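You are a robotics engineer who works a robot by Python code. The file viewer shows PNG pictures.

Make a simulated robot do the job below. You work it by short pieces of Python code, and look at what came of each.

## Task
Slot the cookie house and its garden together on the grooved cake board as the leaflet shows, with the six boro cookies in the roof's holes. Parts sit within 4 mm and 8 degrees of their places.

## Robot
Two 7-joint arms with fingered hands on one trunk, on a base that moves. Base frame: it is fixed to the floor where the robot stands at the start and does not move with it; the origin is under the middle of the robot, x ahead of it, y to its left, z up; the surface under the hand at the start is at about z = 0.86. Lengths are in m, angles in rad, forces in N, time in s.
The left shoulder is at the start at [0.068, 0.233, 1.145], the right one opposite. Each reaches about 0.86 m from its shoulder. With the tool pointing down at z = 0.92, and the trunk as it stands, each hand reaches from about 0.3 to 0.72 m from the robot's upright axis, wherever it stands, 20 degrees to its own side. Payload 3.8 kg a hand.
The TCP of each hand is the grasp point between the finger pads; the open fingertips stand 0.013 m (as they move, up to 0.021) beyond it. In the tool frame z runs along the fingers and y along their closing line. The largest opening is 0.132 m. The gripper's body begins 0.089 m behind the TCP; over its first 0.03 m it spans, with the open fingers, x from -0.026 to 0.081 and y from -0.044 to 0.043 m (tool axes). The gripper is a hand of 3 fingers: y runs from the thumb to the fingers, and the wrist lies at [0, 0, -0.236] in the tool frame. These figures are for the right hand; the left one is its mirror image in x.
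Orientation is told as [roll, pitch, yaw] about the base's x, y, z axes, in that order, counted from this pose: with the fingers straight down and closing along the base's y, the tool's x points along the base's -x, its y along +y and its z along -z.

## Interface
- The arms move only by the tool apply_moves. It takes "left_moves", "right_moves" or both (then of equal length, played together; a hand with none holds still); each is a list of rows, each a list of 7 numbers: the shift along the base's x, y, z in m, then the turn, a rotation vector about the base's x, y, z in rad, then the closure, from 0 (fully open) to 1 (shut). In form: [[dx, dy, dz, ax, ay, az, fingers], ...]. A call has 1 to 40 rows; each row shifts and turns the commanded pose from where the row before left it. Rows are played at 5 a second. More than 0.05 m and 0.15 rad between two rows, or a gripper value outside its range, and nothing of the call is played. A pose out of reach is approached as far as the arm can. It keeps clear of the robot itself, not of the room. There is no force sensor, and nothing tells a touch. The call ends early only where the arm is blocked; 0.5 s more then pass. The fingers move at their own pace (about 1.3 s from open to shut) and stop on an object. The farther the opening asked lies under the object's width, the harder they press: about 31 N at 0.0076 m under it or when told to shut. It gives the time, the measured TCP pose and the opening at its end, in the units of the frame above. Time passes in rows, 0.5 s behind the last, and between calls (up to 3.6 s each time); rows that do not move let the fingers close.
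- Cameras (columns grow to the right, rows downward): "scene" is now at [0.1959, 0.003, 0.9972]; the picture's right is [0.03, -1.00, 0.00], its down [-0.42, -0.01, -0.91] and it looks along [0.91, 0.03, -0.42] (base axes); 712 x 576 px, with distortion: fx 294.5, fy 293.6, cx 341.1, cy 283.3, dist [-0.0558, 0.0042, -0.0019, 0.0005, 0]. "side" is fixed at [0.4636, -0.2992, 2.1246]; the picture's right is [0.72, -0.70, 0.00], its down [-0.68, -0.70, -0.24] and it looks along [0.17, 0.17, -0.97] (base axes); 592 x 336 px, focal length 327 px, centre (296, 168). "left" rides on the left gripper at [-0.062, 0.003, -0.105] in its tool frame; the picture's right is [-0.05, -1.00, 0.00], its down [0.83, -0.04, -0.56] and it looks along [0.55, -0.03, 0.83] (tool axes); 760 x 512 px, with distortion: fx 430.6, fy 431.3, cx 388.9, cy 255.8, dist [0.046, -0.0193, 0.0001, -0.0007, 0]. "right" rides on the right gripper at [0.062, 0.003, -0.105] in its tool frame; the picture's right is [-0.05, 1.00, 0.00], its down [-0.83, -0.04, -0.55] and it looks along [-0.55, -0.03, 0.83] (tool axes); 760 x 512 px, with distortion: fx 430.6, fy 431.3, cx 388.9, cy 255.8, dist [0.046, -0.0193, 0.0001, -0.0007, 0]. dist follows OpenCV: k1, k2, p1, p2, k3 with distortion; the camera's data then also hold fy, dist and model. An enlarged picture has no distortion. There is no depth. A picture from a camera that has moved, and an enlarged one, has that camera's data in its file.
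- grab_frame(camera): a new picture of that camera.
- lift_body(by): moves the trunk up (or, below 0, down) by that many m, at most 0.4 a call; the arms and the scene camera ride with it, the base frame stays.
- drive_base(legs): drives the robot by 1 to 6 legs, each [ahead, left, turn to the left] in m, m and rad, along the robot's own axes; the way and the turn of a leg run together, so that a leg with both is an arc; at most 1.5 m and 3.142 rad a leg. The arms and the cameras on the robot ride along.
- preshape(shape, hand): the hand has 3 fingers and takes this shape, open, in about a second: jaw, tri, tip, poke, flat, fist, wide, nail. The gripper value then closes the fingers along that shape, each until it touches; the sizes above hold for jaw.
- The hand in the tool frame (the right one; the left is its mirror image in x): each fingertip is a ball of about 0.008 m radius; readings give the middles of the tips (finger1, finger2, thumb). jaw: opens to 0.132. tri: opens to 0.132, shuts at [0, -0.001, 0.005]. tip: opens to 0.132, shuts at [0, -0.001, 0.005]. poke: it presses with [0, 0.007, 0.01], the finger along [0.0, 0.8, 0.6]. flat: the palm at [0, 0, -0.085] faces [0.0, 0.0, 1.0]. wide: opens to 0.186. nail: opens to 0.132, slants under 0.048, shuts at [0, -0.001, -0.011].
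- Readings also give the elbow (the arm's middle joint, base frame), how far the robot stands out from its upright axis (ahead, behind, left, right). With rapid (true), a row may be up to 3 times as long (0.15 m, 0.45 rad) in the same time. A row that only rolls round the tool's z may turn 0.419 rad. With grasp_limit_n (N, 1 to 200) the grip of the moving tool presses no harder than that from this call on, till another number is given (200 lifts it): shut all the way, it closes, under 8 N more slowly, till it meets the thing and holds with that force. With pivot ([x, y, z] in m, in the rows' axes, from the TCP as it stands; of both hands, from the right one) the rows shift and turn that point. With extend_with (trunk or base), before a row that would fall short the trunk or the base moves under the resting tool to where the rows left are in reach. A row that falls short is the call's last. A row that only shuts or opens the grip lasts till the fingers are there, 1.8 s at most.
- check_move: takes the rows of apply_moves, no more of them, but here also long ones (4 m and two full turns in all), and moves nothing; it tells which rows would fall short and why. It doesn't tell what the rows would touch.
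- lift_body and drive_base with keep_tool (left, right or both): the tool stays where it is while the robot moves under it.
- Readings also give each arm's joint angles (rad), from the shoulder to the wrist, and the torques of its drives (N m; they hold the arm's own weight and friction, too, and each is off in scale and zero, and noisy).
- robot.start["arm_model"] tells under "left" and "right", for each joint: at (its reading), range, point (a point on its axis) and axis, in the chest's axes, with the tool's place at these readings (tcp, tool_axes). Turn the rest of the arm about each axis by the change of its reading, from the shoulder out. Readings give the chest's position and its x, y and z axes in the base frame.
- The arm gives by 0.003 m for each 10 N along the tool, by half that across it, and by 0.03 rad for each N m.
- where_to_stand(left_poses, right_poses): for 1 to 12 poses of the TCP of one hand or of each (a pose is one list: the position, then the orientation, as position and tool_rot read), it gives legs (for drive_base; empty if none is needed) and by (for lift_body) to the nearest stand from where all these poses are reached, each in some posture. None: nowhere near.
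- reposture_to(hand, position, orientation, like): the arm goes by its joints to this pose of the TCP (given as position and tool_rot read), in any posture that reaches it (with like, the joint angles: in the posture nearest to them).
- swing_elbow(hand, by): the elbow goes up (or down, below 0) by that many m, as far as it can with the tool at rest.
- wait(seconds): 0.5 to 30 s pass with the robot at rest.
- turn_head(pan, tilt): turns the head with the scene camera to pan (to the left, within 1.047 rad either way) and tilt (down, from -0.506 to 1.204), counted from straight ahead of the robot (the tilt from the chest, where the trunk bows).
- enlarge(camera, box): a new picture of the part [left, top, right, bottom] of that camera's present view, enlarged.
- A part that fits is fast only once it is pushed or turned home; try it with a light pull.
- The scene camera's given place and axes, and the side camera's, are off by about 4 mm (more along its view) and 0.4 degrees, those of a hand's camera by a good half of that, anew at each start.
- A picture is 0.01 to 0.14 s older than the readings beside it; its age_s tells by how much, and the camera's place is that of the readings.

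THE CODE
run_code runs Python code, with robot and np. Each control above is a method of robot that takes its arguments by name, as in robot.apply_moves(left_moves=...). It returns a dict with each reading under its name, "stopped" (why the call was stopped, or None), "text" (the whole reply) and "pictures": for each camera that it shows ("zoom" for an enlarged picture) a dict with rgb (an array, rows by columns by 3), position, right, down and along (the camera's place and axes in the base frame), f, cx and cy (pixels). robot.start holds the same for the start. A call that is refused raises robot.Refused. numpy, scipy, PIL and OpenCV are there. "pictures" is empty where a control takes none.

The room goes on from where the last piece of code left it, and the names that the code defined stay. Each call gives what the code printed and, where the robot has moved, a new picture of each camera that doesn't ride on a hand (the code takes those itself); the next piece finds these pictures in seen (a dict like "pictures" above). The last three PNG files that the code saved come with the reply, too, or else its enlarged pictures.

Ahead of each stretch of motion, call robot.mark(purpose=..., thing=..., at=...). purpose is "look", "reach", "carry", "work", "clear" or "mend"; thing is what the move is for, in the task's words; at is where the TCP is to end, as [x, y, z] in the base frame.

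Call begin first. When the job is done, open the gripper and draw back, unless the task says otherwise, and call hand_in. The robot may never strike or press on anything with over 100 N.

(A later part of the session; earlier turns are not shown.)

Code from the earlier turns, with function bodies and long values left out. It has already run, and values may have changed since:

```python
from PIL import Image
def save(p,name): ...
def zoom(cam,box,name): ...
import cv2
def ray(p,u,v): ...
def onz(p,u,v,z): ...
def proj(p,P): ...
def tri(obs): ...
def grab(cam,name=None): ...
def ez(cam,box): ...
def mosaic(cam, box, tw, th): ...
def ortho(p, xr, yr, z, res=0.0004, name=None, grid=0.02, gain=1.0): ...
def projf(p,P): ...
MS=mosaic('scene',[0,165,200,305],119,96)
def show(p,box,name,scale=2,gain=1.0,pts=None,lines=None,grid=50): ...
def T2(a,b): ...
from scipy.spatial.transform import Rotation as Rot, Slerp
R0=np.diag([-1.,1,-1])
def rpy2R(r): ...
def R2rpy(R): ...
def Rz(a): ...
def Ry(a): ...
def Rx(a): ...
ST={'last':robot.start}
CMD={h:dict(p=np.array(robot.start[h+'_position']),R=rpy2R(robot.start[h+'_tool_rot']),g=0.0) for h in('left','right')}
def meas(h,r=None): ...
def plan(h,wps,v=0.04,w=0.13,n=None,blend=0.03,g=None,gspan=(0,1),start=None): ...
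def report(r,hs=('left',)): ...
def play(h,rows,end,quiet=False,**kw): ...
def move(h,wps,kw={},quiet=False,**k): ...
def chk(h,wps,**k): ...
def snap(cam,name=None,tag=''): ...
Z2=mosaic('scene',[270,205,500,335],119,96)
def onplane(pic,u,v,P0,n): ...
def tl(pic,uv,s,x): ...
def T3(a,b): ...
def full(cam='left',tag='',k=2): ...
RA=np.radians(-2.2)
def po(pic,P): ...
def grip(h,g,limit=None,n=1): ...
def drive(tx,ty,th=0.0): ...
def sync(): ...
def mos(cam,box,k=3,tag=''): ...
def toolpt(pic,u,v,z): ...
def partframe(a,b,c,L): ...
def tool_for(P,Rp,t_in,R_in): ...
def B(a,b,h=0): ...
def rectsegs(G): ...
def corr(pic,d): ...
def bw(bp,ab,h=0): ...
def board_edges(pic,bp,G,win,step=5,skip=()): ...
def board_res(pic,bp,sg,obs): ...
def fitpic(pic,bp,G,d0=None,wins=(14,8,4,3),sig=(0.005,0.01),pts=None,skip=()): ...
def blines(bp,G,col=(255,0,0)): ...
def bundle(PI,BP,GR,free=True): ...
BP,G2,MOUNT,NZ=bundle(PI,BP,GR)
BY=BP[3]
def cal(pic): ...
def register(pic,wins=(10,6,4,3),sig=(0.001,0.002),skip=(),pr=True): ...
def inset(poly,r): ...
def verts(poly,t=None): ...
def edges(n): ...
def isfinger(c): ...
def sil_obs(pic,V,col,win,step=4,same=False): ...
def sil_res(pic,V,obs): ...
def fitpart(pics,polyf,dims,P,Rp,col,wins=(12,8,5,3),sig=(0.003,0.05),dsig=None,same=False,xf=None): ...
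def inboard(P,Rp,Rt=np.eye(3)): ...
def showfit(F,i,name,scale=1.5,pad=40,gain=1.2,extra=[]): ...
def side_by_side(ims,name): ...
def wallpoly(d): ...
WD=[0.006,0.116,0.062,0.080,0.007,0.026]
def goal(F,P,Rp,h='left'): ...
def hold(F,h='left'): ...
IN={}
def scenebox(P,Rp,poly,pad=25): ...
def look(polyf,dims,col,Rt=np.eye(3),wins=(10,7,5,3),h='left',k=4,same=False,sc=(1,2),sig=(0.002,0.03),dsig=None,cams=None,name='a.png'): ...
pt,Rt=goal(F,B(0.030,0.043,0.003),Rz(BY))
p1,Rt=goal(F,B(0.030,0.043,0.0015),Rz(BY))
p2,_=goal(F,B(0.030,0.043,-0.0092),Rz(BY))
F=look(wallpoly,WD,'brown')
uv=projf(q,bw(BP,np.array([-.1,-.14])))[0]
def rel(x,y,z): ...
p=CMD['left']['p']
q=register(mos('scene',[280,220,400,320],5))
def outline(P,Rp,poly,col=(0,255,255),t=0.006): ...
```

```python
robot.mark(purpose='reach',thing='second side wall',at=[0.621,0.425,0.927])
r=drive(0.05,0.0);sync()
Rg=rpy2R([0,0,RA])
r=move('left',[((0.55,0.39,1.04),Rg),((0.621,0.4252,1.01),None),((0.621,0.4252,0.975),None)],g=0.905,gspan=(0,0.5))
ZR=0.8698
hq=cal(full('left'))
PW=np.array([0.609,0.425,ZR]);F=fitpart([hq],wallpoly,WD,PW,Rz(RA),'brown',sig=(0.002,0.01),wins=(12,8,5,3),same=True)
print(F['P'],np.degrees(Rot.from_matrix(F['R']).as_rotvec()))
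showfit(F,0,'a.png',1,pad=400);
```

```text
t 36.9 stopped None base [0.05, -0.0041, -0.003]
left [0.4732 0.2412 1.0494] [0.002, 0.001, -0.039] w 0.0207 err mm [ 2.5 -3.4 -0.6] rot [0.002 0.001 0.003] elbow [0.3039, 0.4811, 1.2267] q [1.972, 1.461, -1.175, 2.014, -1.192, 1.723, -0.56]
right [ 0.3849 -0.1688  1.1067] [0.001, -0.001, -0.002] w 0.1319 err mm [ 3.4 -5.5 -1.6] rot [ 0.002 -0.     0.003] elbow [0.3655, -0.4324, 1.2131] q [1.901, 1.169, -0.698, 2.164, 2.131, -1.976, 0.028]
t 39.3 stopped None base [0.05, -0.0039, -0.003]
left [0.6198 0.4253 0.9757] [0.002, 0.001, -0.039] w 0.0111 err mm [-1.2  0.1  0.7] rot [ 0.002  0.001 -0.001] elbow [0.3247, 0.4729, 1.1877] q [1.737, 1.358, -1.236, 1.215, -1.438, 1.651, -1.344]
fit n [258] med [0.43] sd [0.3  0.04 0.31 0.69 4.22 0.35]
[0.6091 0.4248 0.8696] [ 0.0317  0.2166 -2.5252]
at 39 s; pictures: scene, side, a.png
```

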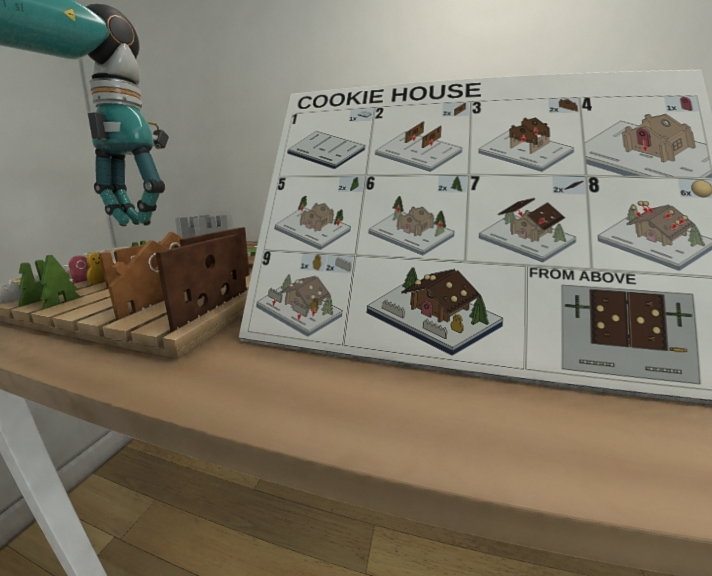

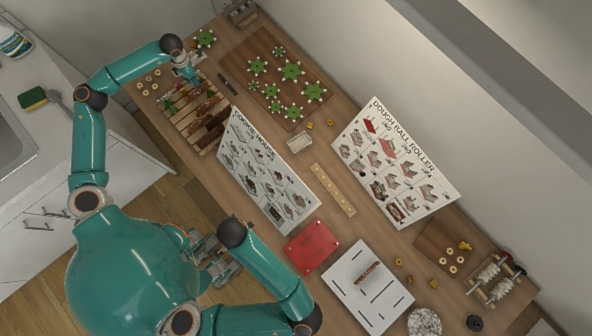

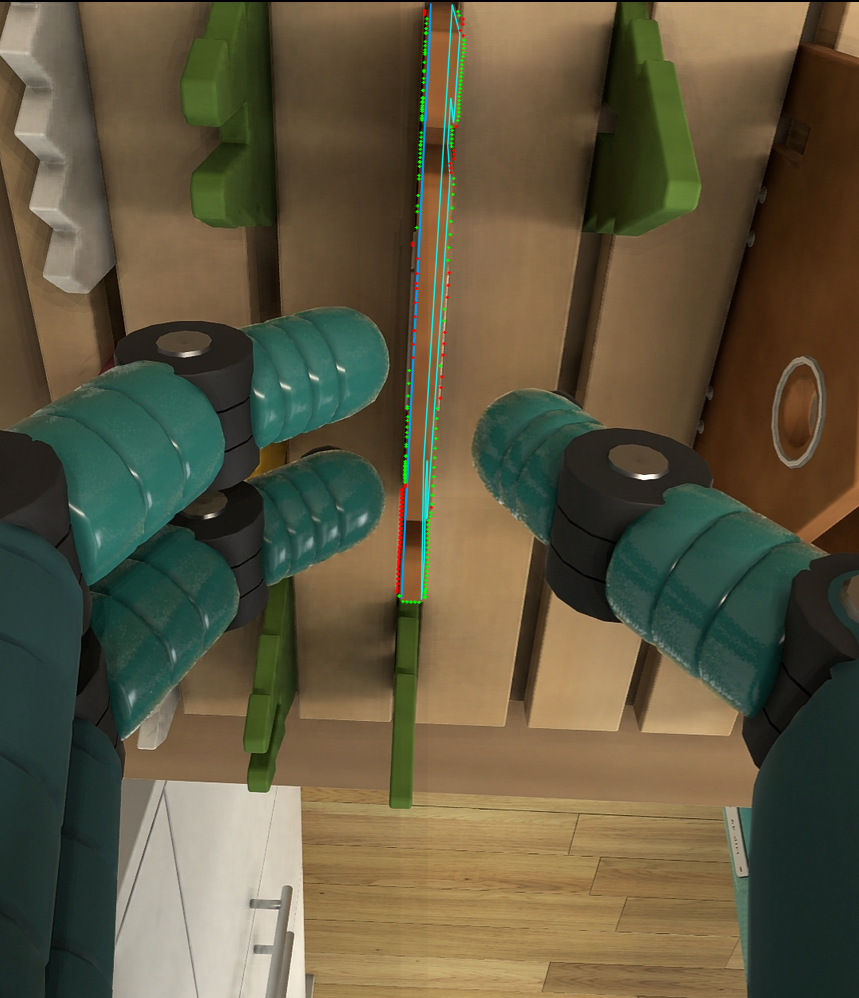

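```python
RA=np.radians(-2.4);Rg=rpy2R([0,0,RA])
r=move('left',[((0.622,0.4257,0.9268),Rg)],v=0.02)
r=grip('left',1.0,20)
p,R=meas('left');IN['t']=R.T@(F['P']-p);IN['R']=R.T@F['R']
hq=cal(full('left'));show(hq,[500,0,1000,850],'a.png',scale=0.8,gain=1.2,grid=100)
robot.mark(purpose='carry',thing='second side wall',at=rel(0.42,0.25,1.07).tolist())
r=move('left',[((0.622,0.4257,1.05),None),((0.52,0.36,1.07),None),(rel(0.42,0.25,1.07),None)])
hq=cal(full('left'));show(hq,[500,0,1000,850],'b.png',scale=0.8,gain=1.2,grid=100);
```

```text
t 40.6 stopped None base [0.05, -0.0039, -0.003]
left [0.6196 0.4255 0.9264] [0.001, 0.001, -0.039] w 0.0111 err mm [-2.4 -0.2 -0.4] rot [0.001 0.001 0.003] elbow [0.3267, 0.4793, 1.1666] q [1.646, 1.346, -1.246, 1.236, -1.452, 1.55, -1.337]
t 41.5 stopped None base [0.05, -0.0039, -0.003]
left [0.6196 0.4256 0.9262] [0.001, 0.001, -0.039] w 0.0012 err mm [-2.4 -0.1 -0.6] rot [0.001 0.001 0.003] elbow [0.3267, 0.4793, 1.1666] q [1.646, 1.346, -1.246, 1.237, -1.452, 1.55, -1.337]
[[-0.0124, 0.0078, 0.005], [0.011, 0.0077, 0.0049], [0.0001, -0.0104, 0.0041]]
t 44.4 stopped None base [0.05, -0.0039, -0.003]
left [0.4687 0.2457 1.0691] [0.002, -0.001, -0.039] w 0.0017 err mm [-2.   0.9 -0.9] rot [ 0.002 -0.001  0.003] elbow [0.2973, 0.483, 1.2358] q [2.025, 1.471, -1.164, 1.99, -1.155, 1.77, -0.569]
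at 44 s; pictures: scene, side, a.png, b.png
```

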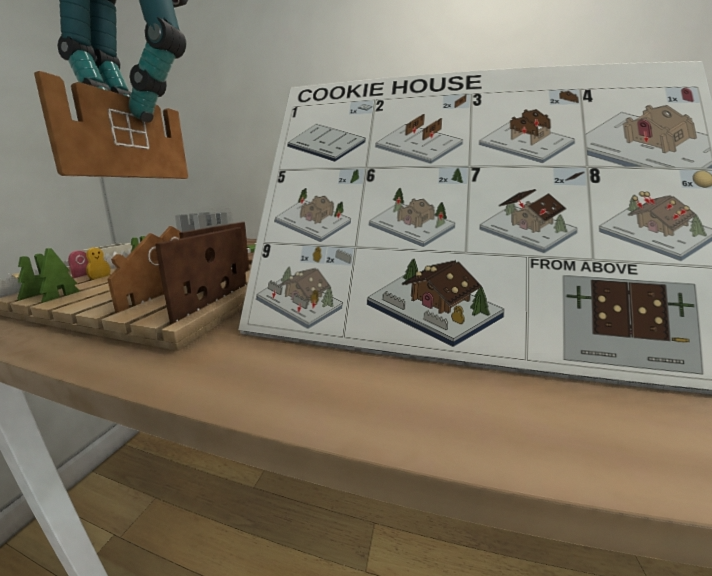

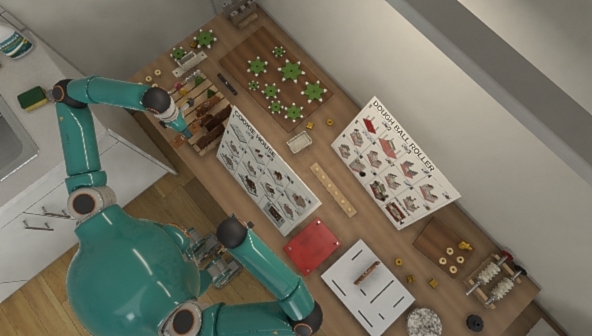

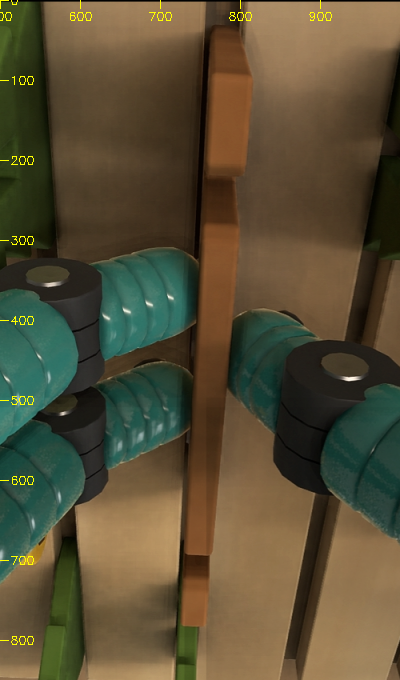

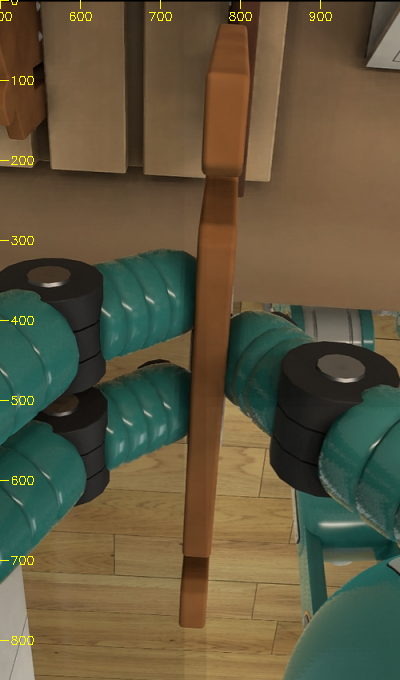

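```python
robot.mark(purpose='carry',thing='second side wall',at=B(0.041,-0.043,0.048).tolist())
r=drive(0.02,-0.665);sync()
def inhand(polyf,dims,col,box=None,wins=(16,10,6,4),sig=(0.002,0.03),same=False,h='left',dsig=None,name='b.png'):
    p,R=meas(h);P=p+R@IN['t'];Rp=R@IN['R'];c=grab('scene');c['cam']='scene';uv=projf(cal(c),P+verts(polyf(dims))@Rp.T)
    pics=[cal(full(h))]
    lo=np.maximum(uv.min(0)-15,0);hi=np.minimum(uv.max(0)+15,[704,568])
    if np.all(hi-lo>30): pics.append(cal(mos('scene',[*lo,*hi],3)))
    F=fitpart(pics,polyf,dims,P,Rp,col,wins=wins,sig=sig,same=same,dsig=dsig);hold(F,h);print('in hand',IN['t']*1000,np.degrees(Rot.from_matrix(R0@IN['R']).as_rotvec()).round(2))
    if name: side_by_side([showfit(F,i,None,0.7) for i in range(len(pics))],name)
    return F
F=inhand(wallpoly,WD,'brown')
pt,Rt=tool_for(B(0.030,-0.043,0.007),Rz(BY),IN['t'],IN['R'])
r=move('left',[((0.53,-0.56,1.06),Rt),(pt+[0,0,0.07],None),(pt,None)])
F=look(wallpoly,WD,'brown',wins=(14,10,7,5,3))
```

```text
t 50.9 stopped None base [0.0179, -0.6564, -0.001]
left [ 0.4399 -0.41    1.0693] [0.001, 0.001, -0.039] w 0.0017 err mm [ 1.8 -3.2 -0.7] rot [0.001 0.001 0.001] elbow [0.2708, -0.1744, 1.2348] q [2.023, 1.471, -1.164, 1.988, -1.155, 1.77, -0.571]
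right [ 0.3541 -0.8234  1.1083] [-0.001, -0.001, -0.002] w 0.1319 err mm [ 1.  -2.8  1.6] rot [-0.     0.     0.001] elbow [0.3368, -1.0949, 1.2135] q [1.918, 1.176, -0.703, 2.162, 2.14, -1.974, 0.026]
fit n [292, 234] med [0.43, 0.49] sd [0.05 0.05 0.03 0.94 0.74 0.26]
in hand [10.5401 -0.9955 56.9561] [-0.44 -0.55 -0.23]
t 53.5 stopped None base [0.0179, -0.6565, -0.001]
left [ 0.5935 -0.6209  0.9515] [0.003, 0.007, -0.044] w 0.0027 err mm [-0.3  0.5  1.3] rot [-0.005 -0.002  0.005] elbow [0.4107, -0.3881, 1.1754] q [2.007, 0.651, -1.349, 1.218, -1.426, 1.602, -0.611]
reg left [-0.7  1.1 -0.3  0.   1.4  0.5] 170 0.14
reg scene [-0.1  0.  -0.1  0.2 -0.   0. ] 343 0.07
fit n [124, 13] med [0.39, 0.76] sd [0.17 0.05 0.13 1.01 2.54 0.36]
in board [ 29.82 -43.76   8.33] [ 0.44  0.82 -0.18] pred [ 29.82 -42.89   8.27] [-0.26 -0.15  0.31]
at 53 s; pictures: scene, side, b.png, a.png
```

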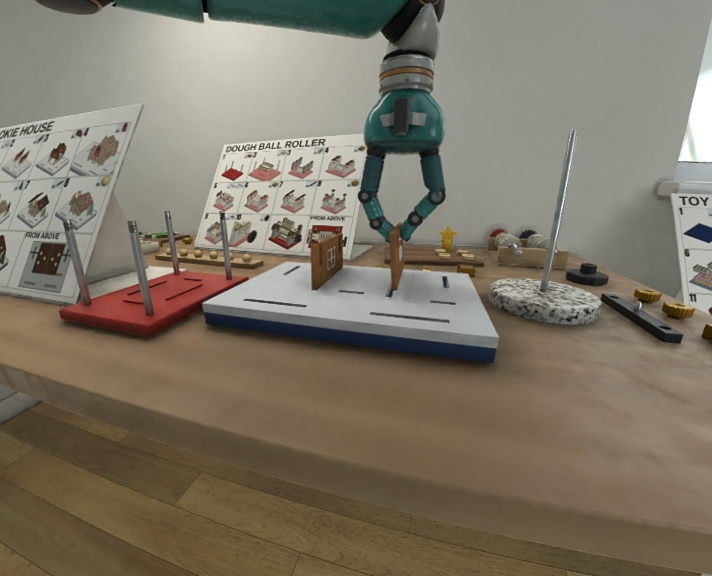

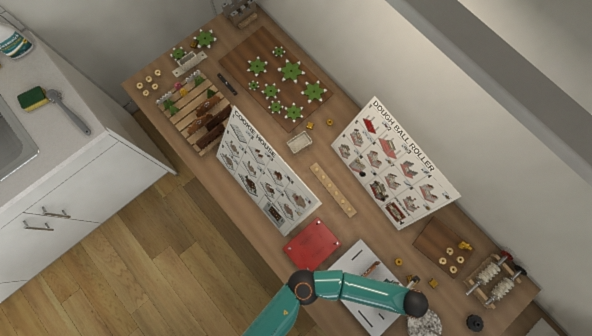

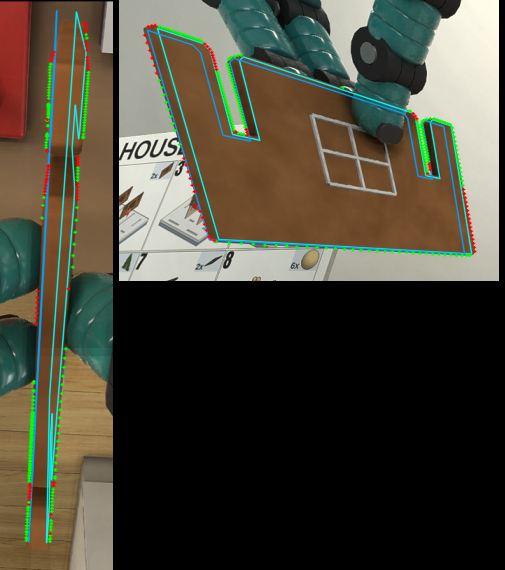

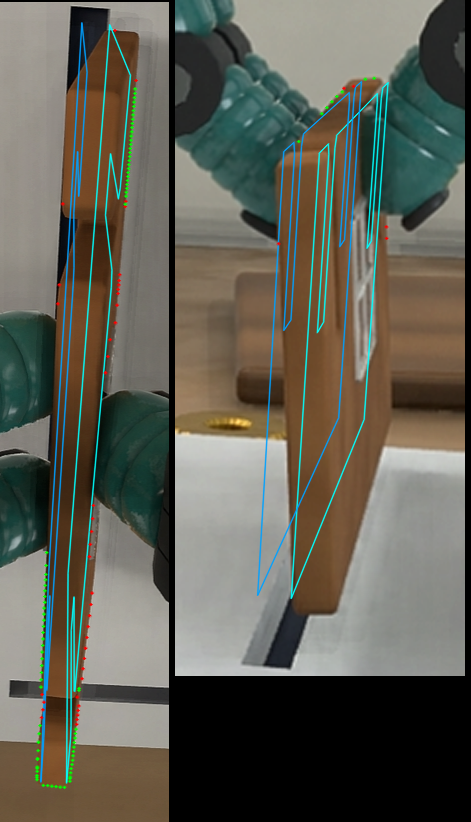

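```python
import io,contextlib
def multifit(pics,polyf,dims,P,Rp,col,pivot,angs=(-9,-6,-3,0,3,6,9),axis=0,**k):
    best=None
    for a in angs:
        Rd=Rot.from_rotvec(Rp[:,axis]*np.radians(a)).as_matrix()
        with contextlib.redirect_stdout(io.StringIO()) as so:
            try: F=fitpart(pics,polyf,dims,pivot+Rd@(P-pivot),Rd@Rp,col,**k)
            except Exception as e: continue
        sc=sum(np.sqrt(np.sum(np.exp(-r**2/0.8))) for r in F['res'])
        if best is None or sc>best[0]: best=(sc,F,a,so.getvalue())
    print('start',best[2],best[3].strip());return best[1]
def look(polyf,dims,col,Rt=np.eye(3),wins=(10,7,5,3),h='left',k=4,same=False,sc=(1,2),sig=(0.002,0.03),dsig=None,cams=None,name='a.png',angs=(-6,-3,0,3,6),axis=0,pics=None):
    p,R=meas(h);P=p+R@IN['t'];Rp=R@IN['R']
    pics=pics or [register(full(c)) for c in (cams or [h])]+[register(mos('scene',scenebox(P,Rp,polyf(dims)),k))]
    F=multifit(pics,polyf,dims,P,Rp,col,p+R@[0,0,0.004],angs,axis,wins=wins,same=same,sig=sig,dsig=dsig)
    print('in board',*inboard(F['P'],F['R'],Rt),'pred',*inboard(P,Rp,Rt))
    side_by_side([showfit(F,i,None,sc[0] if i<len(pics)-1 else sc[1]) for i in range(len(pics))],name);hold(F,h);return F
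F=look(wallpoly,WD,'brown',pics=F['pics'],angs=(-12,-9,-6,-3,0))
print(ST['last']['left_fingertips'])
```

```text
start -3 fit n [135, 64] med [0.2, 0.3] sd [0.04 0.02 0.06 0.47 1.64 0.22]
in board [ 28.49 -48.84   7.7 ] [-4.99 -0.07  0.51] pred [ 29.82 -43.76   8.33] [ 0.44  0.82 -0.18]
[[-0.0124, 0.0078, 0.005], [0.011, 0.0077, 0.0049], [0.0, -0.0087, 0.0029]]
at 53 s; pictures: a.png
```

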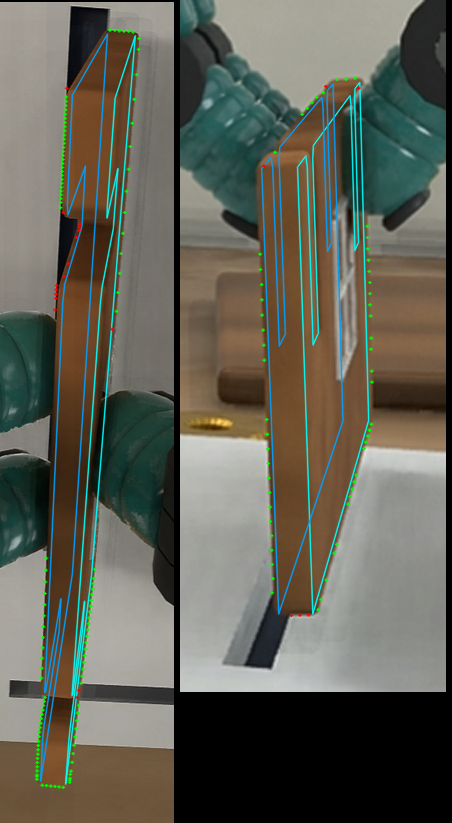

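```python
pt,Rt=goal(F,B(0.030,-0.043,0.0025),Rz(BY))
r=move('left',[(pt,Rt)],v=0.01,w=0.04)
F=look(wallpoly,WD,'brown',angs=(-3,0,3))
```

```text
t 54.7 stopped None base [0.0179, -0.6565, -0.001]
left [ 0.5942 -0.6189  0.9452] [0.09, 0.011, -0.053] w 0.0027 err mm [-1.3  1.7 -0.1] rot [-0.005  0.001  0.004] elbow [0.4121, -0.408, 1.1769] q [2.03, 0.595, -1.389, 1.164, -1.454, 1.649, -0.62]
reg left [0.6 0.3 0.8 0.3 1.9 1.6] 219 0.13
reg scene [ 0.   0.1 -0.1  0.2 -0.3 -0.1] 355 0.07
start -3 fit n [147, 55] med [0.15, 0.26] sd [0.07 0.04 0.06 0.64 1.12 0.23]
in board [ 29.93 -42.75   2.43] [-0.24  0.13 -0.01] pred [ 28.79 -41.67   1.08] [-0.01  0.19 -0.04]
at 55 s; pictures: scene, side, a.png
```

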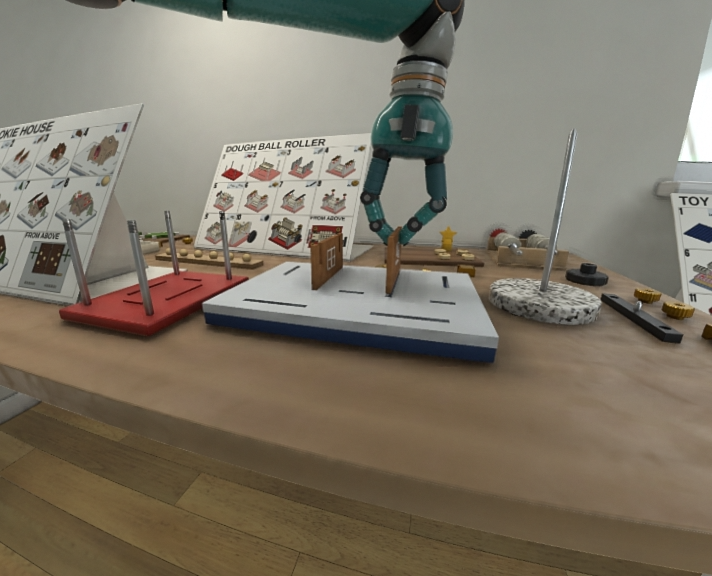

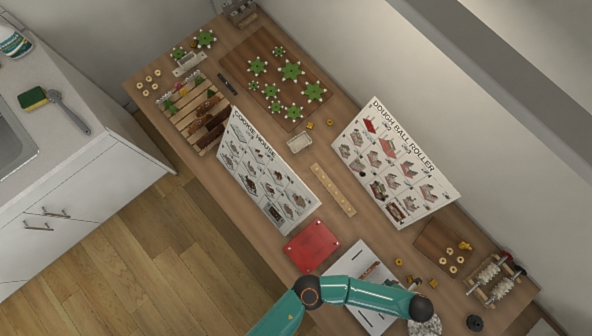

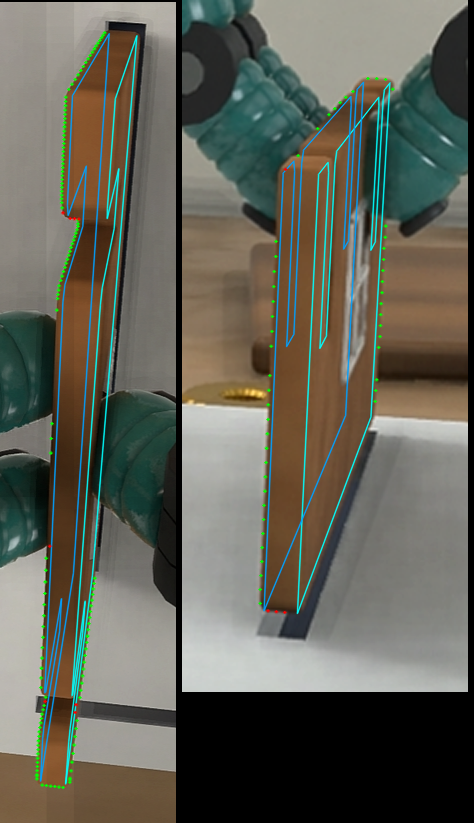

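```python
def insert(F,a,b,Rp,h1=0.001,h2=-0.0095,rot=True):
    p1,Rt=goal(F,B(a,b,h1),Rp if rot else F['R']);p2=p1+[0,0,h2-h1]
    return move('left',[(p1,Rt),(p2,None)],v=0.004,w=0.01,blend=0.001)
r=insert(F,0.030,-0.043,Rz(BY))
F=look(wallpoly,WD,'brown',angs=(0,),sc=(0.7,1.5))
```

```text
t 56.1 stopped None base [0.0179, -0.6565, -0.001]
left [ 0.5952 -0.6199  0.9338] [0.101, 0.013, -0.052] w 0.0022 err mm [-0.2  1.2  0.4] rot [0.002 0.004 0.005] elbow [0.4114, -0.4096, 1.1711] q [2.016, 0.585, -1.398, 1.162, -1.464, 1.637, -0.616]
reg left [ 0.4  0.7  0.2  2.   0.3 -0.1] 180 0.15
reg scene [-0.1  0.   0.   0.1 -0.1 -0.1] 330 0.06
start 0 fit n [152, 36] med [0.14, 0.38] sd [0.07 0.04 0.07 0.74 1.14 0.24]
in board [ 29.39 -43.1   -8.84] [-0.1   0.6   0.27] pred [ 30.87 -43.08  -8.97] [0.39 0.24 0.04]
at 56 s; pictures: scene, side, a.png
```

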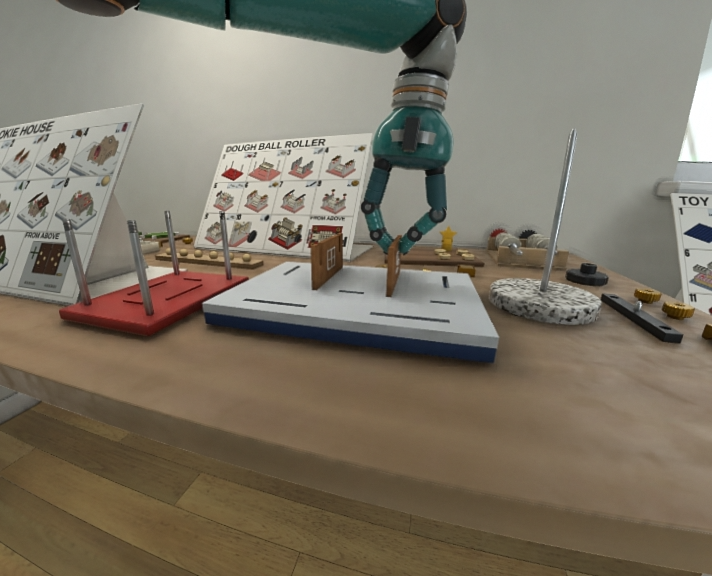

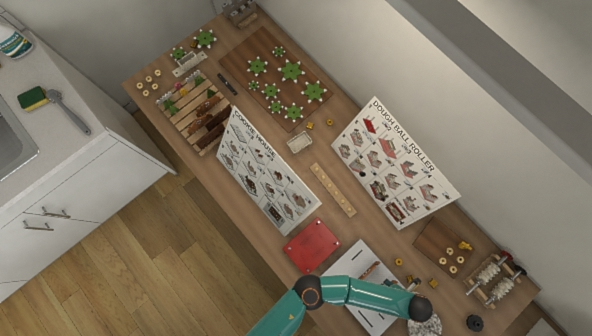

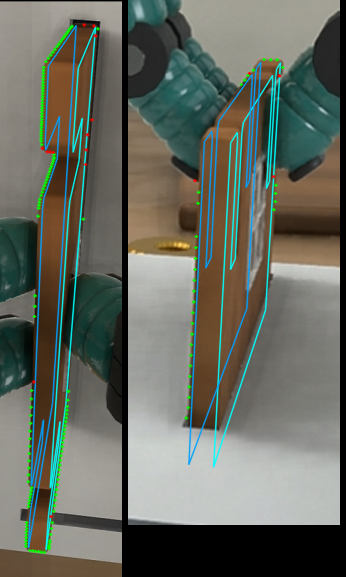

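```python
def release(g=0.84,up=0.05,thing='',Rn=None,z=1.05,gend=None):
    robot.mark(purpose='clear',thing=thing,at=rel(0.42,0.25,z).tolist())
    r=grip('left',g);p=CMD['left']['p'];Rn=rpy2R([0,0,RA]) if Rn is None else Rn
    return move('left',[(p+[0,0,up],None),((p[0]-0.04,p[1]+0.03,max(1.04,p[2]+up+0.02)),None),(rel(0.42,0.25,z),Rn)],g=gend,gspan=(0.4,1))
r=release(thing='second side wall')
def rowy(k,x): return 0.4248+(k-6)*0.0388+(x-0.609)*np.tan(RA)
def face(pic,P,Rp,xr,zr,side=-1,res=0.00015,name=None,gain=1.4,poly=None,t=0.006):
    xs=np.arange(xr[0],xr[1],res);zs=np.arange(zr[1],zr[0],-res);X,Zz=np.meshgrid(xs,zs)
    Q=np.array(P)+np.stack([X.ravel(),np.full(X.size,side*t/2),Zz.ravel()],1)@Rp.T
    uv=projf(pic,Q).reshape(X.shape+(2,)).astype(np.float32);im=np.clip(cv2.remap(pic['rgb'],uv[...,0],uv[...,1],cv2.INTER_CUBIC)*gain,0,255).astype(np.uint8).copy()
    for x in np.arange(np.ceil(xr[0]*100)/100,xr[1],0.01):
        c=int(round((x-xr[0])/res));cv2.line(im,(c,0),(c,8),(255,255,0),1);cv2.putText(im,'%d'%round(x*1000),(c-8,20),0,0.4,(255,255,0),1)
    for z in np.arange(np.ceil(zr[0]*100)/100,zr[1],0.01):
        c=int(round((zr[1]-z)/res));cv2.line(im,(0,c),(8,c),(255,255,0),1);cv2.putText(im,'%d'%round(z*1000),(10,c+4),0,0.4,(255,255,0),1)
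    if poly is not None:
        Q=np.array(poly);cv2.polylines(im,[(np.c_[(Q[:,0]-xr[0])/res,(zr[1]-Q[:,1])/res]*16).round().astype(np.int32)],True,(0,255,255),1,cv2.LINE_AA,4)
    if name: Image.fromarray(im).save(name)
    return im
Z2['cam']='scene';MS['cam']='scene';z2=cal(Z2)
face(z2,(0.529,rowy(3,0.529),ZR),Rz(RA),(-0.075,0.075),(0,0.1),name='a.png')
face(z2,(0.525,rowy(1,0.525),ZR),Rz(RA),(-0.078,0.078),(0,0.1),name='b.png',gain=2)
face(z2,(0.529,rowy(5,0.529),ZR),Rz(RA),(-0.075,0.075),(0,0.07),name='c.png',poly=wallpoly(WD));
```

```text
t 57.3 stopped None base [0.0179, -0.6565, -0.001]
left [ 0.5951 -0.6199  0.9339] [0.101, 0.013, -0.052] w 0.0214 err mm [-0.3  1.2  0.5] rot [0.002 0.004 0.005] elbow [0.4114, -0.4096, 1.1711] q [2.016, 0.585, -1.398, 1.162, -1.464, 1.639, -0.616]
[[-0.0117, 0.019, 0.0047], [0.0121, 0.0193, 0.0049], [-0.0007, -0.0181, 0.0038]]
t 59.9 stopped None base [0.0179, -0.6565, -0.001]
left [ 0.4368 -0.4068  1.0504] [0.002, -0.002, -0.038] w 0.0216 err mm [-1.3  0.1  0.4] rot [ 0.002 -0.002  0.004] elbow [0.2648, -0.1699, 1.2341] q [1.969, 1.492, -1.189, 2.033, -1.192, 1.71, -0.578]
at 60 s; pictures: scene, side, a.png, b.png, c.png
```

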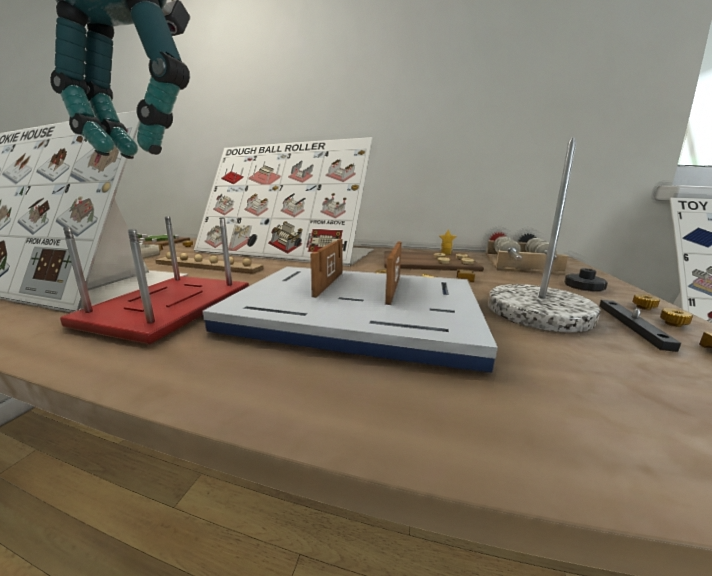

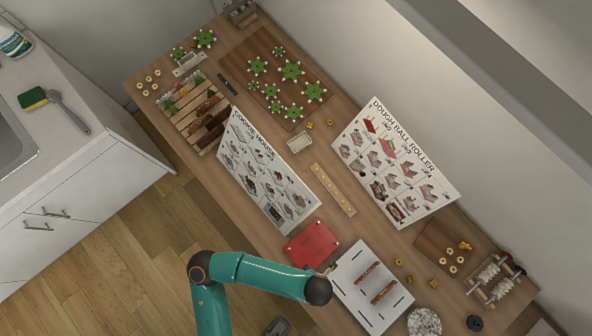

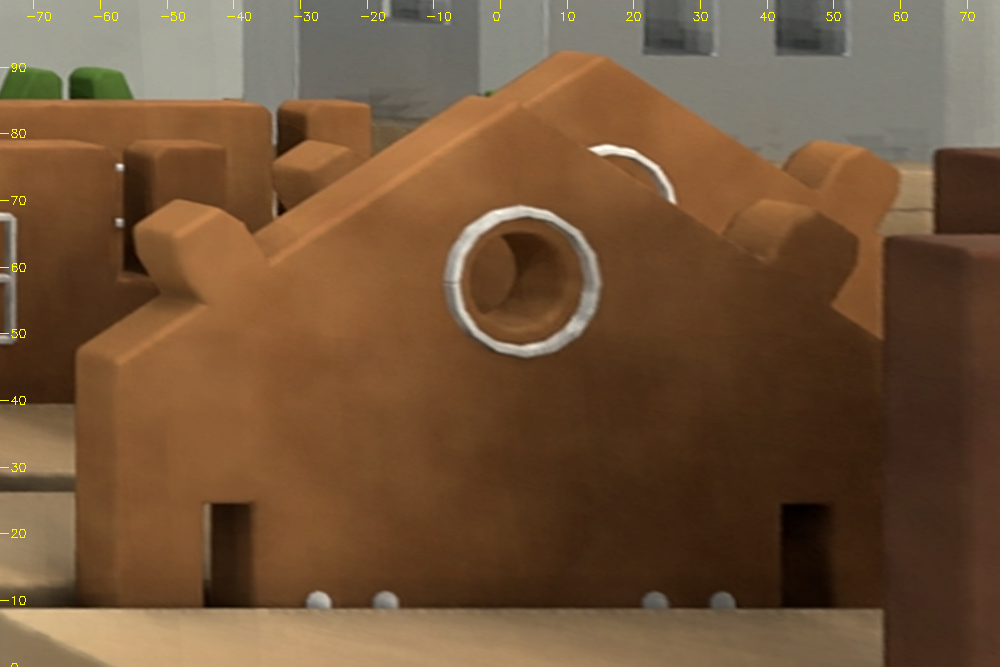

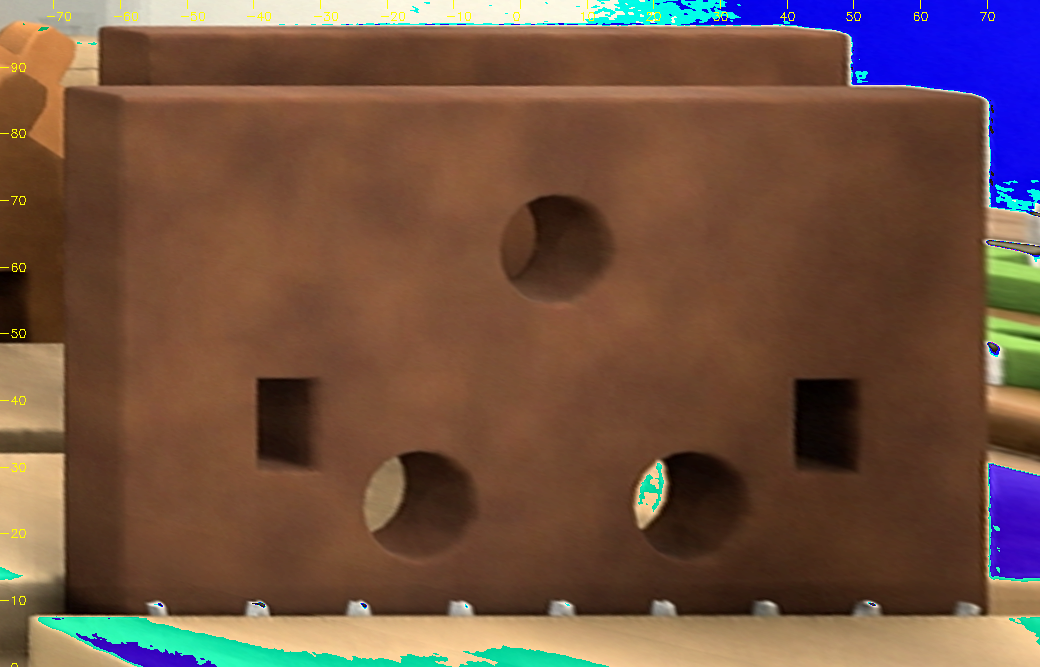

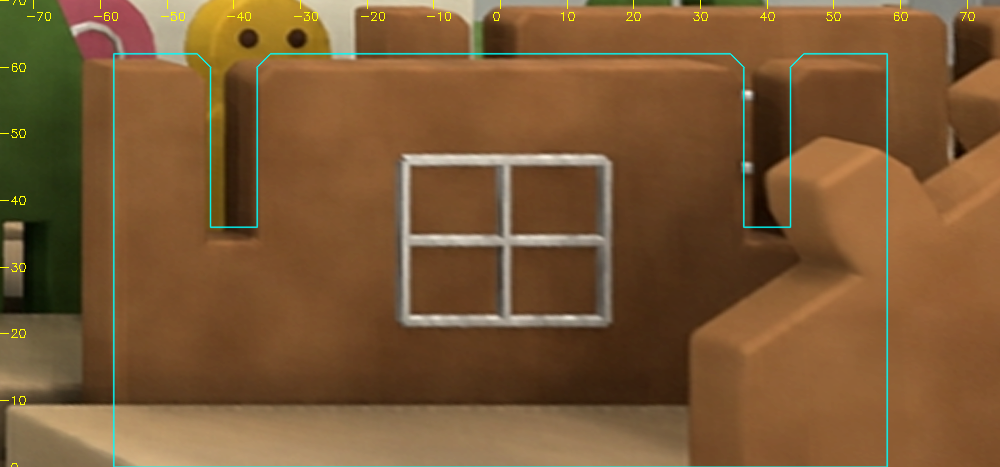

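```python
def gablepoly(d):
    t,W,Hs,Ha,sp,sw,sd,ts,tw,tl_=d;c=0.002;h=W/2
    u=np.array([h,Hs-Ha]);u/=np.linalg.norm(u);n=np.array([-u[1],u[0]]);A=np.array([0,Ha]);x=sp/2
    right=[(x-sw/2-c,0),(x-sw/2,c),(x-sw/2,sd),(x+sw/2,sd),(x+sw/2,c),(x+sw/2+c,0),(h,0),(h,Hs),A+u*(ts+tw/2),A+u*(ts+tw/2)+n*(tl_-c),A+u*(ts+tw/2-c)+n*tl_,A+u*(ts-tw/2+c)+n*tl_,A+u*(ts-tw/2)+n*(tl_-c),A+u*(ts-tw/2)]
    right=[tuple(q) for q in right];return right+[(0,Ha)]+[(-a,b) for a,b in right[::-1]]
GD=[0.006,0.120,0.0475,0.0878,0.086,0.007,0.0265,0.0508,0.011,0.011]
robot.mark(purpose='reach',thing='first gable',at=[0.531,0.313,0.949])
r=drive(0.04,0.0);sync()
PG=np.array([0.531,rowy(3,0.531),ZR])
r=move('left',[((0.51,0.30,1.045),Rg),((0.531,PG[1]+0.0015,1.02),None),((0.531,PG[1]+0.0015,0.99),None)],g=0.905,gspan=(0,0.5))
hq=cal(full('left'));sq=cal(mos('scene',[20,200,250,350],4))
F=fitpart([hq],gablepoly,GD,PG,Rz(RA),'brown',sig=(0.002,0.01),wins=(12,8,5,3),same=True)
print(F['P'],np.degrees(Rot.from_matrix(F['R']).as_rotvec()))
side_by_side([showfit(F,0,None,0.9,pad=300),face(sq,F['P'],F['R'],(-0.07,0.07),(0,0.1),poly=gablepoly(GD),res=0.0002)],'a.png');
```

```text
t 66.4 stopped None base [0.0434, -0.0131, 0.004]
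left [0.4591 0.2465 1.0513] [0.004, -0.002, -0.037] w 0.0216 err mm [-3.3  7.9  1.3] rot [ 0.004 -0.002 -0.   ] elbow [0.286, 0.4819, 1.235] q [1.972, 1.489, -1.189, 2.03, -1.19, 1.714, -0.576]
right [ 0.3753 -0.1708  1.1074] [-0.001, -0.001, 0.0] w 0.1319 err mm [-5.1  7.5 -0.9] rot [ 0.     0.    -0.002] elbow [0.3557, -0.4406, 1.2141] q [1.899, 1.178, -0.716, 2.168, 2.128, -1.962, 0.017]
t 68.0 stopped None base [0.0434, -0.013, 0.004]
left [0.5302 0.3132 0.9895] [0.004, 0.0, -0.037] w 0.0119 err mm [-0.8  0.  -0.5] rot [ 0.004 -0.     0.005] elbow [0.2899, 0.4882, 1.2032] q [1.799, 1.475, -1.236, 1.777, -1.353, 1.623, -0.878]
fit n [227] med [0.26] sd [0.77 0.04 0.9  0.87 7.98 0.39]
[0.5296 0.3116 0.8682] [-0.1097  0.0108 -2.4988]
at 68 s; pictures: scene, side, a.png
```

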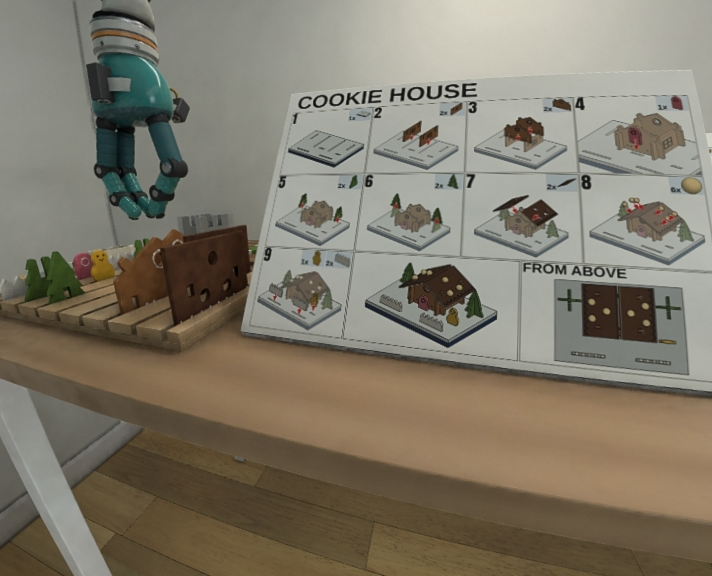

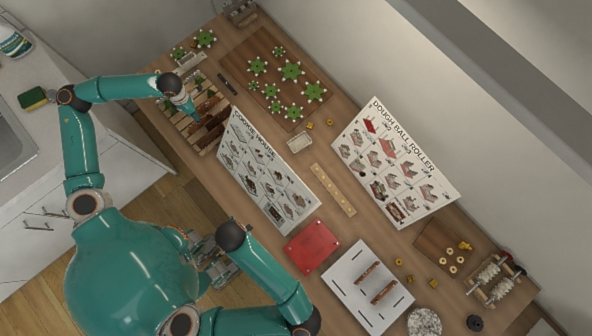

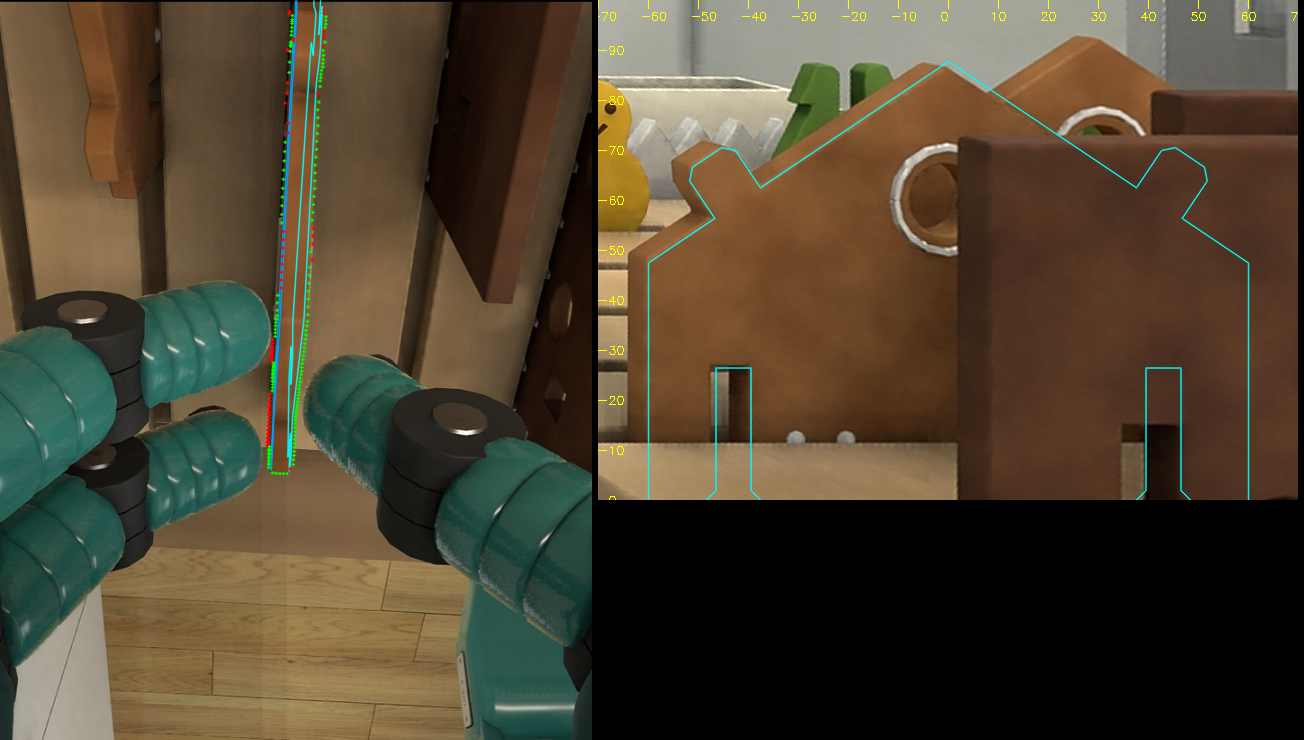

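```python
r=move('left',[((0.5297,0.3131,0.947),Rg)],v=0.02)
r=grip('left',1.0,20)
hold(F)
robot.mark(purpose='carry',thing='first gable',at=rel(0.42,0.25,1.09).tolist())
r=move('left',[((0.5297,0.3131,1.075),None),(rel(0.42,0.25,1.09),None)])
F=inhand(gablepoly,GD,'brown',dsig=[1e-6,1e-6,.001,.001,1e-6,.0005,.001,.001,.001,.001]);print(F['dims']*1000)
```

```text
t 69.3 stopped None base [0.0434, -0.013, 0.004]
left [0.5295 0.312  0.9459] [0.004, 0.0, -0.038] w 0.0118 err mm [-0.2 -1.1 -1.1] rot [ 0.004 -0.     0.004] elbow [0.2902, 0.4918, 1.1956] q [1.731, 1.466, -1.288, 1.808, -1.401, 1.518, -0.869]
t 70.6 stopped None base [0.0434, -0.013, 0.004]
left [0.5295 0.3124 0.9463] [0.003, -0.002, -0.034] w 0.0019 err mm [-0.2 -0.7 -0.7] rot [ 0.003 -0.002  0.008] elbow [0.2902, 0.4918, 1.1956] q [1.731, 1.468, -1.288, 1.81, -1.401, 1.518, -0.867]
[[-0.0117, 0.0089, 0.0042], [0.0113, 0.0087, 0.0053], [0.0003, -0.0091, 0.0035]]
t 72.6 stopped None base [0.0434, -0.013, 0.004]
left [0.4627 0.2392 1.0899] [0.005, -0.002, -0.034] w 0.0021 err mm [ 0.3  0.5 -0.1] rot [ 0.005 -0.002  0.008] elbow [0.2947, 0.4729, 1.2435] q [2.023, 1.442, -1.141, 1.953, -1.148, 1.805, -0.565]
fit n [276, 349] med [0.9, 0.61] sd [0.06 0.06 0.03 1.03 0.8  0.35]
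in hand [-0.9076 -1.5153 78.2216] [-0.47  0.2  -0.25]
[  6.     120.      49.0681  86.9073  86.       7.1902  26.7492  51.2948  11.7131  11.2829]
at 73 s; pictures: scene, side, b.png
```

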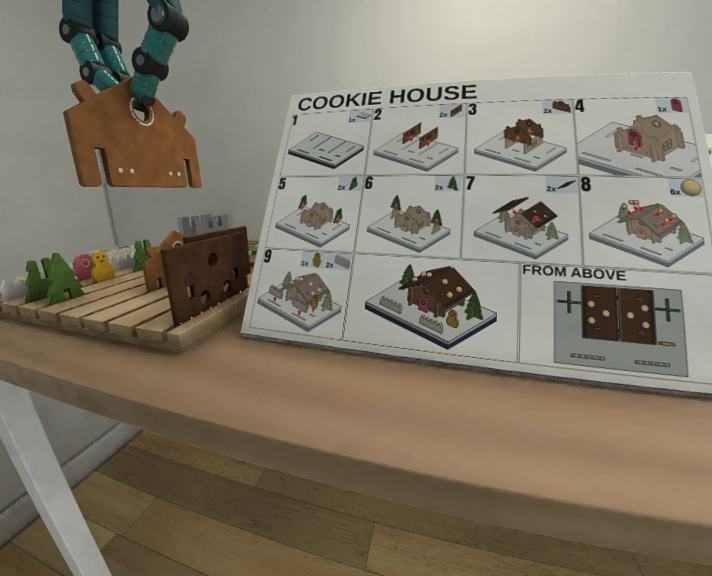

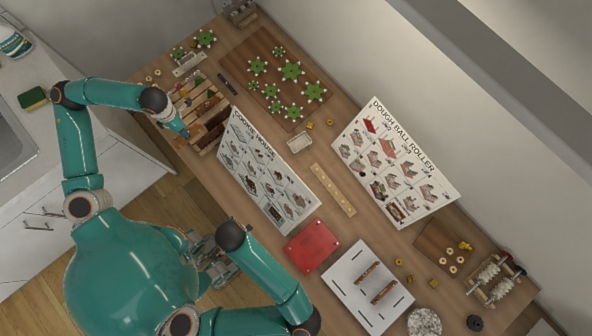

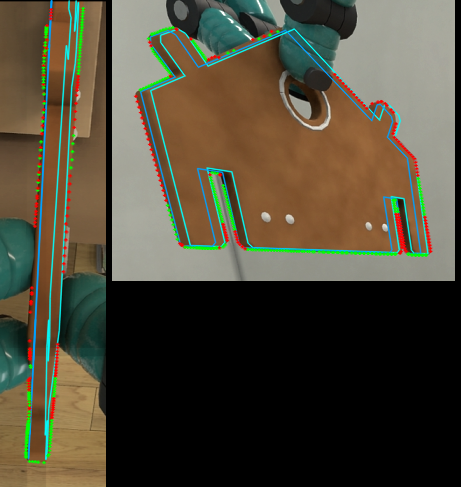

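```python
F1=fitpart([F['pics'][1]],gablepoly,F['dims'],F['P'],F['R'],'brown',wins=(8,5,3,3),sig=(0.005,0.05),dsig=[1e-6,.002,.002,.002,1e-6,.0005,.001,.002,.001,.001]);print(F1['dims']*1000)
showfit(F1,0,'b.png',1.5)
GD=list(F1['dims'])
robot.mark(purpose='carry',thing='first gable',at=B(0.07,0,0.078).tolist())
r=drive(0.02,-0.66);sync()
RG=Rz(np.pi/2)
pt,Rt=tool_for(B(0.070,0,0.062),Rz(BY)@RG,IN['t'],IN['R'])
r=move('left',[((0.53,-0.53,1.09),rpy2R([0,0,0.9])),(pt+[0,0,0.045],Rt),(pt,None)],w=0.14)
F=look(gablepoly,GD,'brown',Rt=RG,angs=(-8,-5,-2,0,3),sc=(0.8,1.5))
```

```text
fit n [294] med [0.11] sd [0.78 0.82 0.03 1.4  0.77 3.54]
[  6.     119.7981  47.4313  86.0497  86.       7.282   26.2298  49.9418  11.6224  10.8734]
t 78.6 stopped None base [0.0157, -0.6551, -0.002]
left [ 0.4387 -0.4094  1.089 ] [0.003, -0.002, -0.037] w 0.0021 err mm [ 2.5 -3.5 -1. ] rot [ 0.003 -0.002  0.011] elbow [0.271, -0.1739, 1.2435] q [2.023, 1.442, -1.141, 1.951, -1.148, 1.805, -0.567]
right [ 0.352  -0.8185  1.1083] [0.001, -0.001, -0.002] w 0.1319 err mm [ 5.4 -3.6  0.9] rot [ 0.002 -0.     0.002] elbow [0.3289, -1.089, 1.2147] q [1.892, 1.178, -0.717, 2.168, 2.122, -1.958, 0.014]
t 81.9 stopped None base [0.0157, -0.655, -0.002]
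left [ 0.6231 -0.5807  1.0262] [0.012, -0.003, 1.527] w 0.0021 err mm [-0.9  1.  -0.4] rot [-0.     0.004  0.005] elbow [0.3983, -0.3944, 1.222] q [2.096, 0.641, -1.403, 0.967, -1.33, 1.682, 0.745]
reg left [-3.6 -0.1  0.3  0.6  1.2 -0.1] 121 0.13
reg scene [-0.3 -0.2 -0.  -0.4  0.3 -0.2] 329 0.07
start -5 fit n [169, 331] med [0.15, 0.29] sd [0.11 0.03 0.03 0.69 1.56 0.25]
in board [67.54  0.4  62.91] [ 0.43 -1.66  0.05] pred [68.73  0.91 61.62] [-0.03  0.22  0.3 ]
at 82 s; pictures: scene, side, b.png, a.png
```

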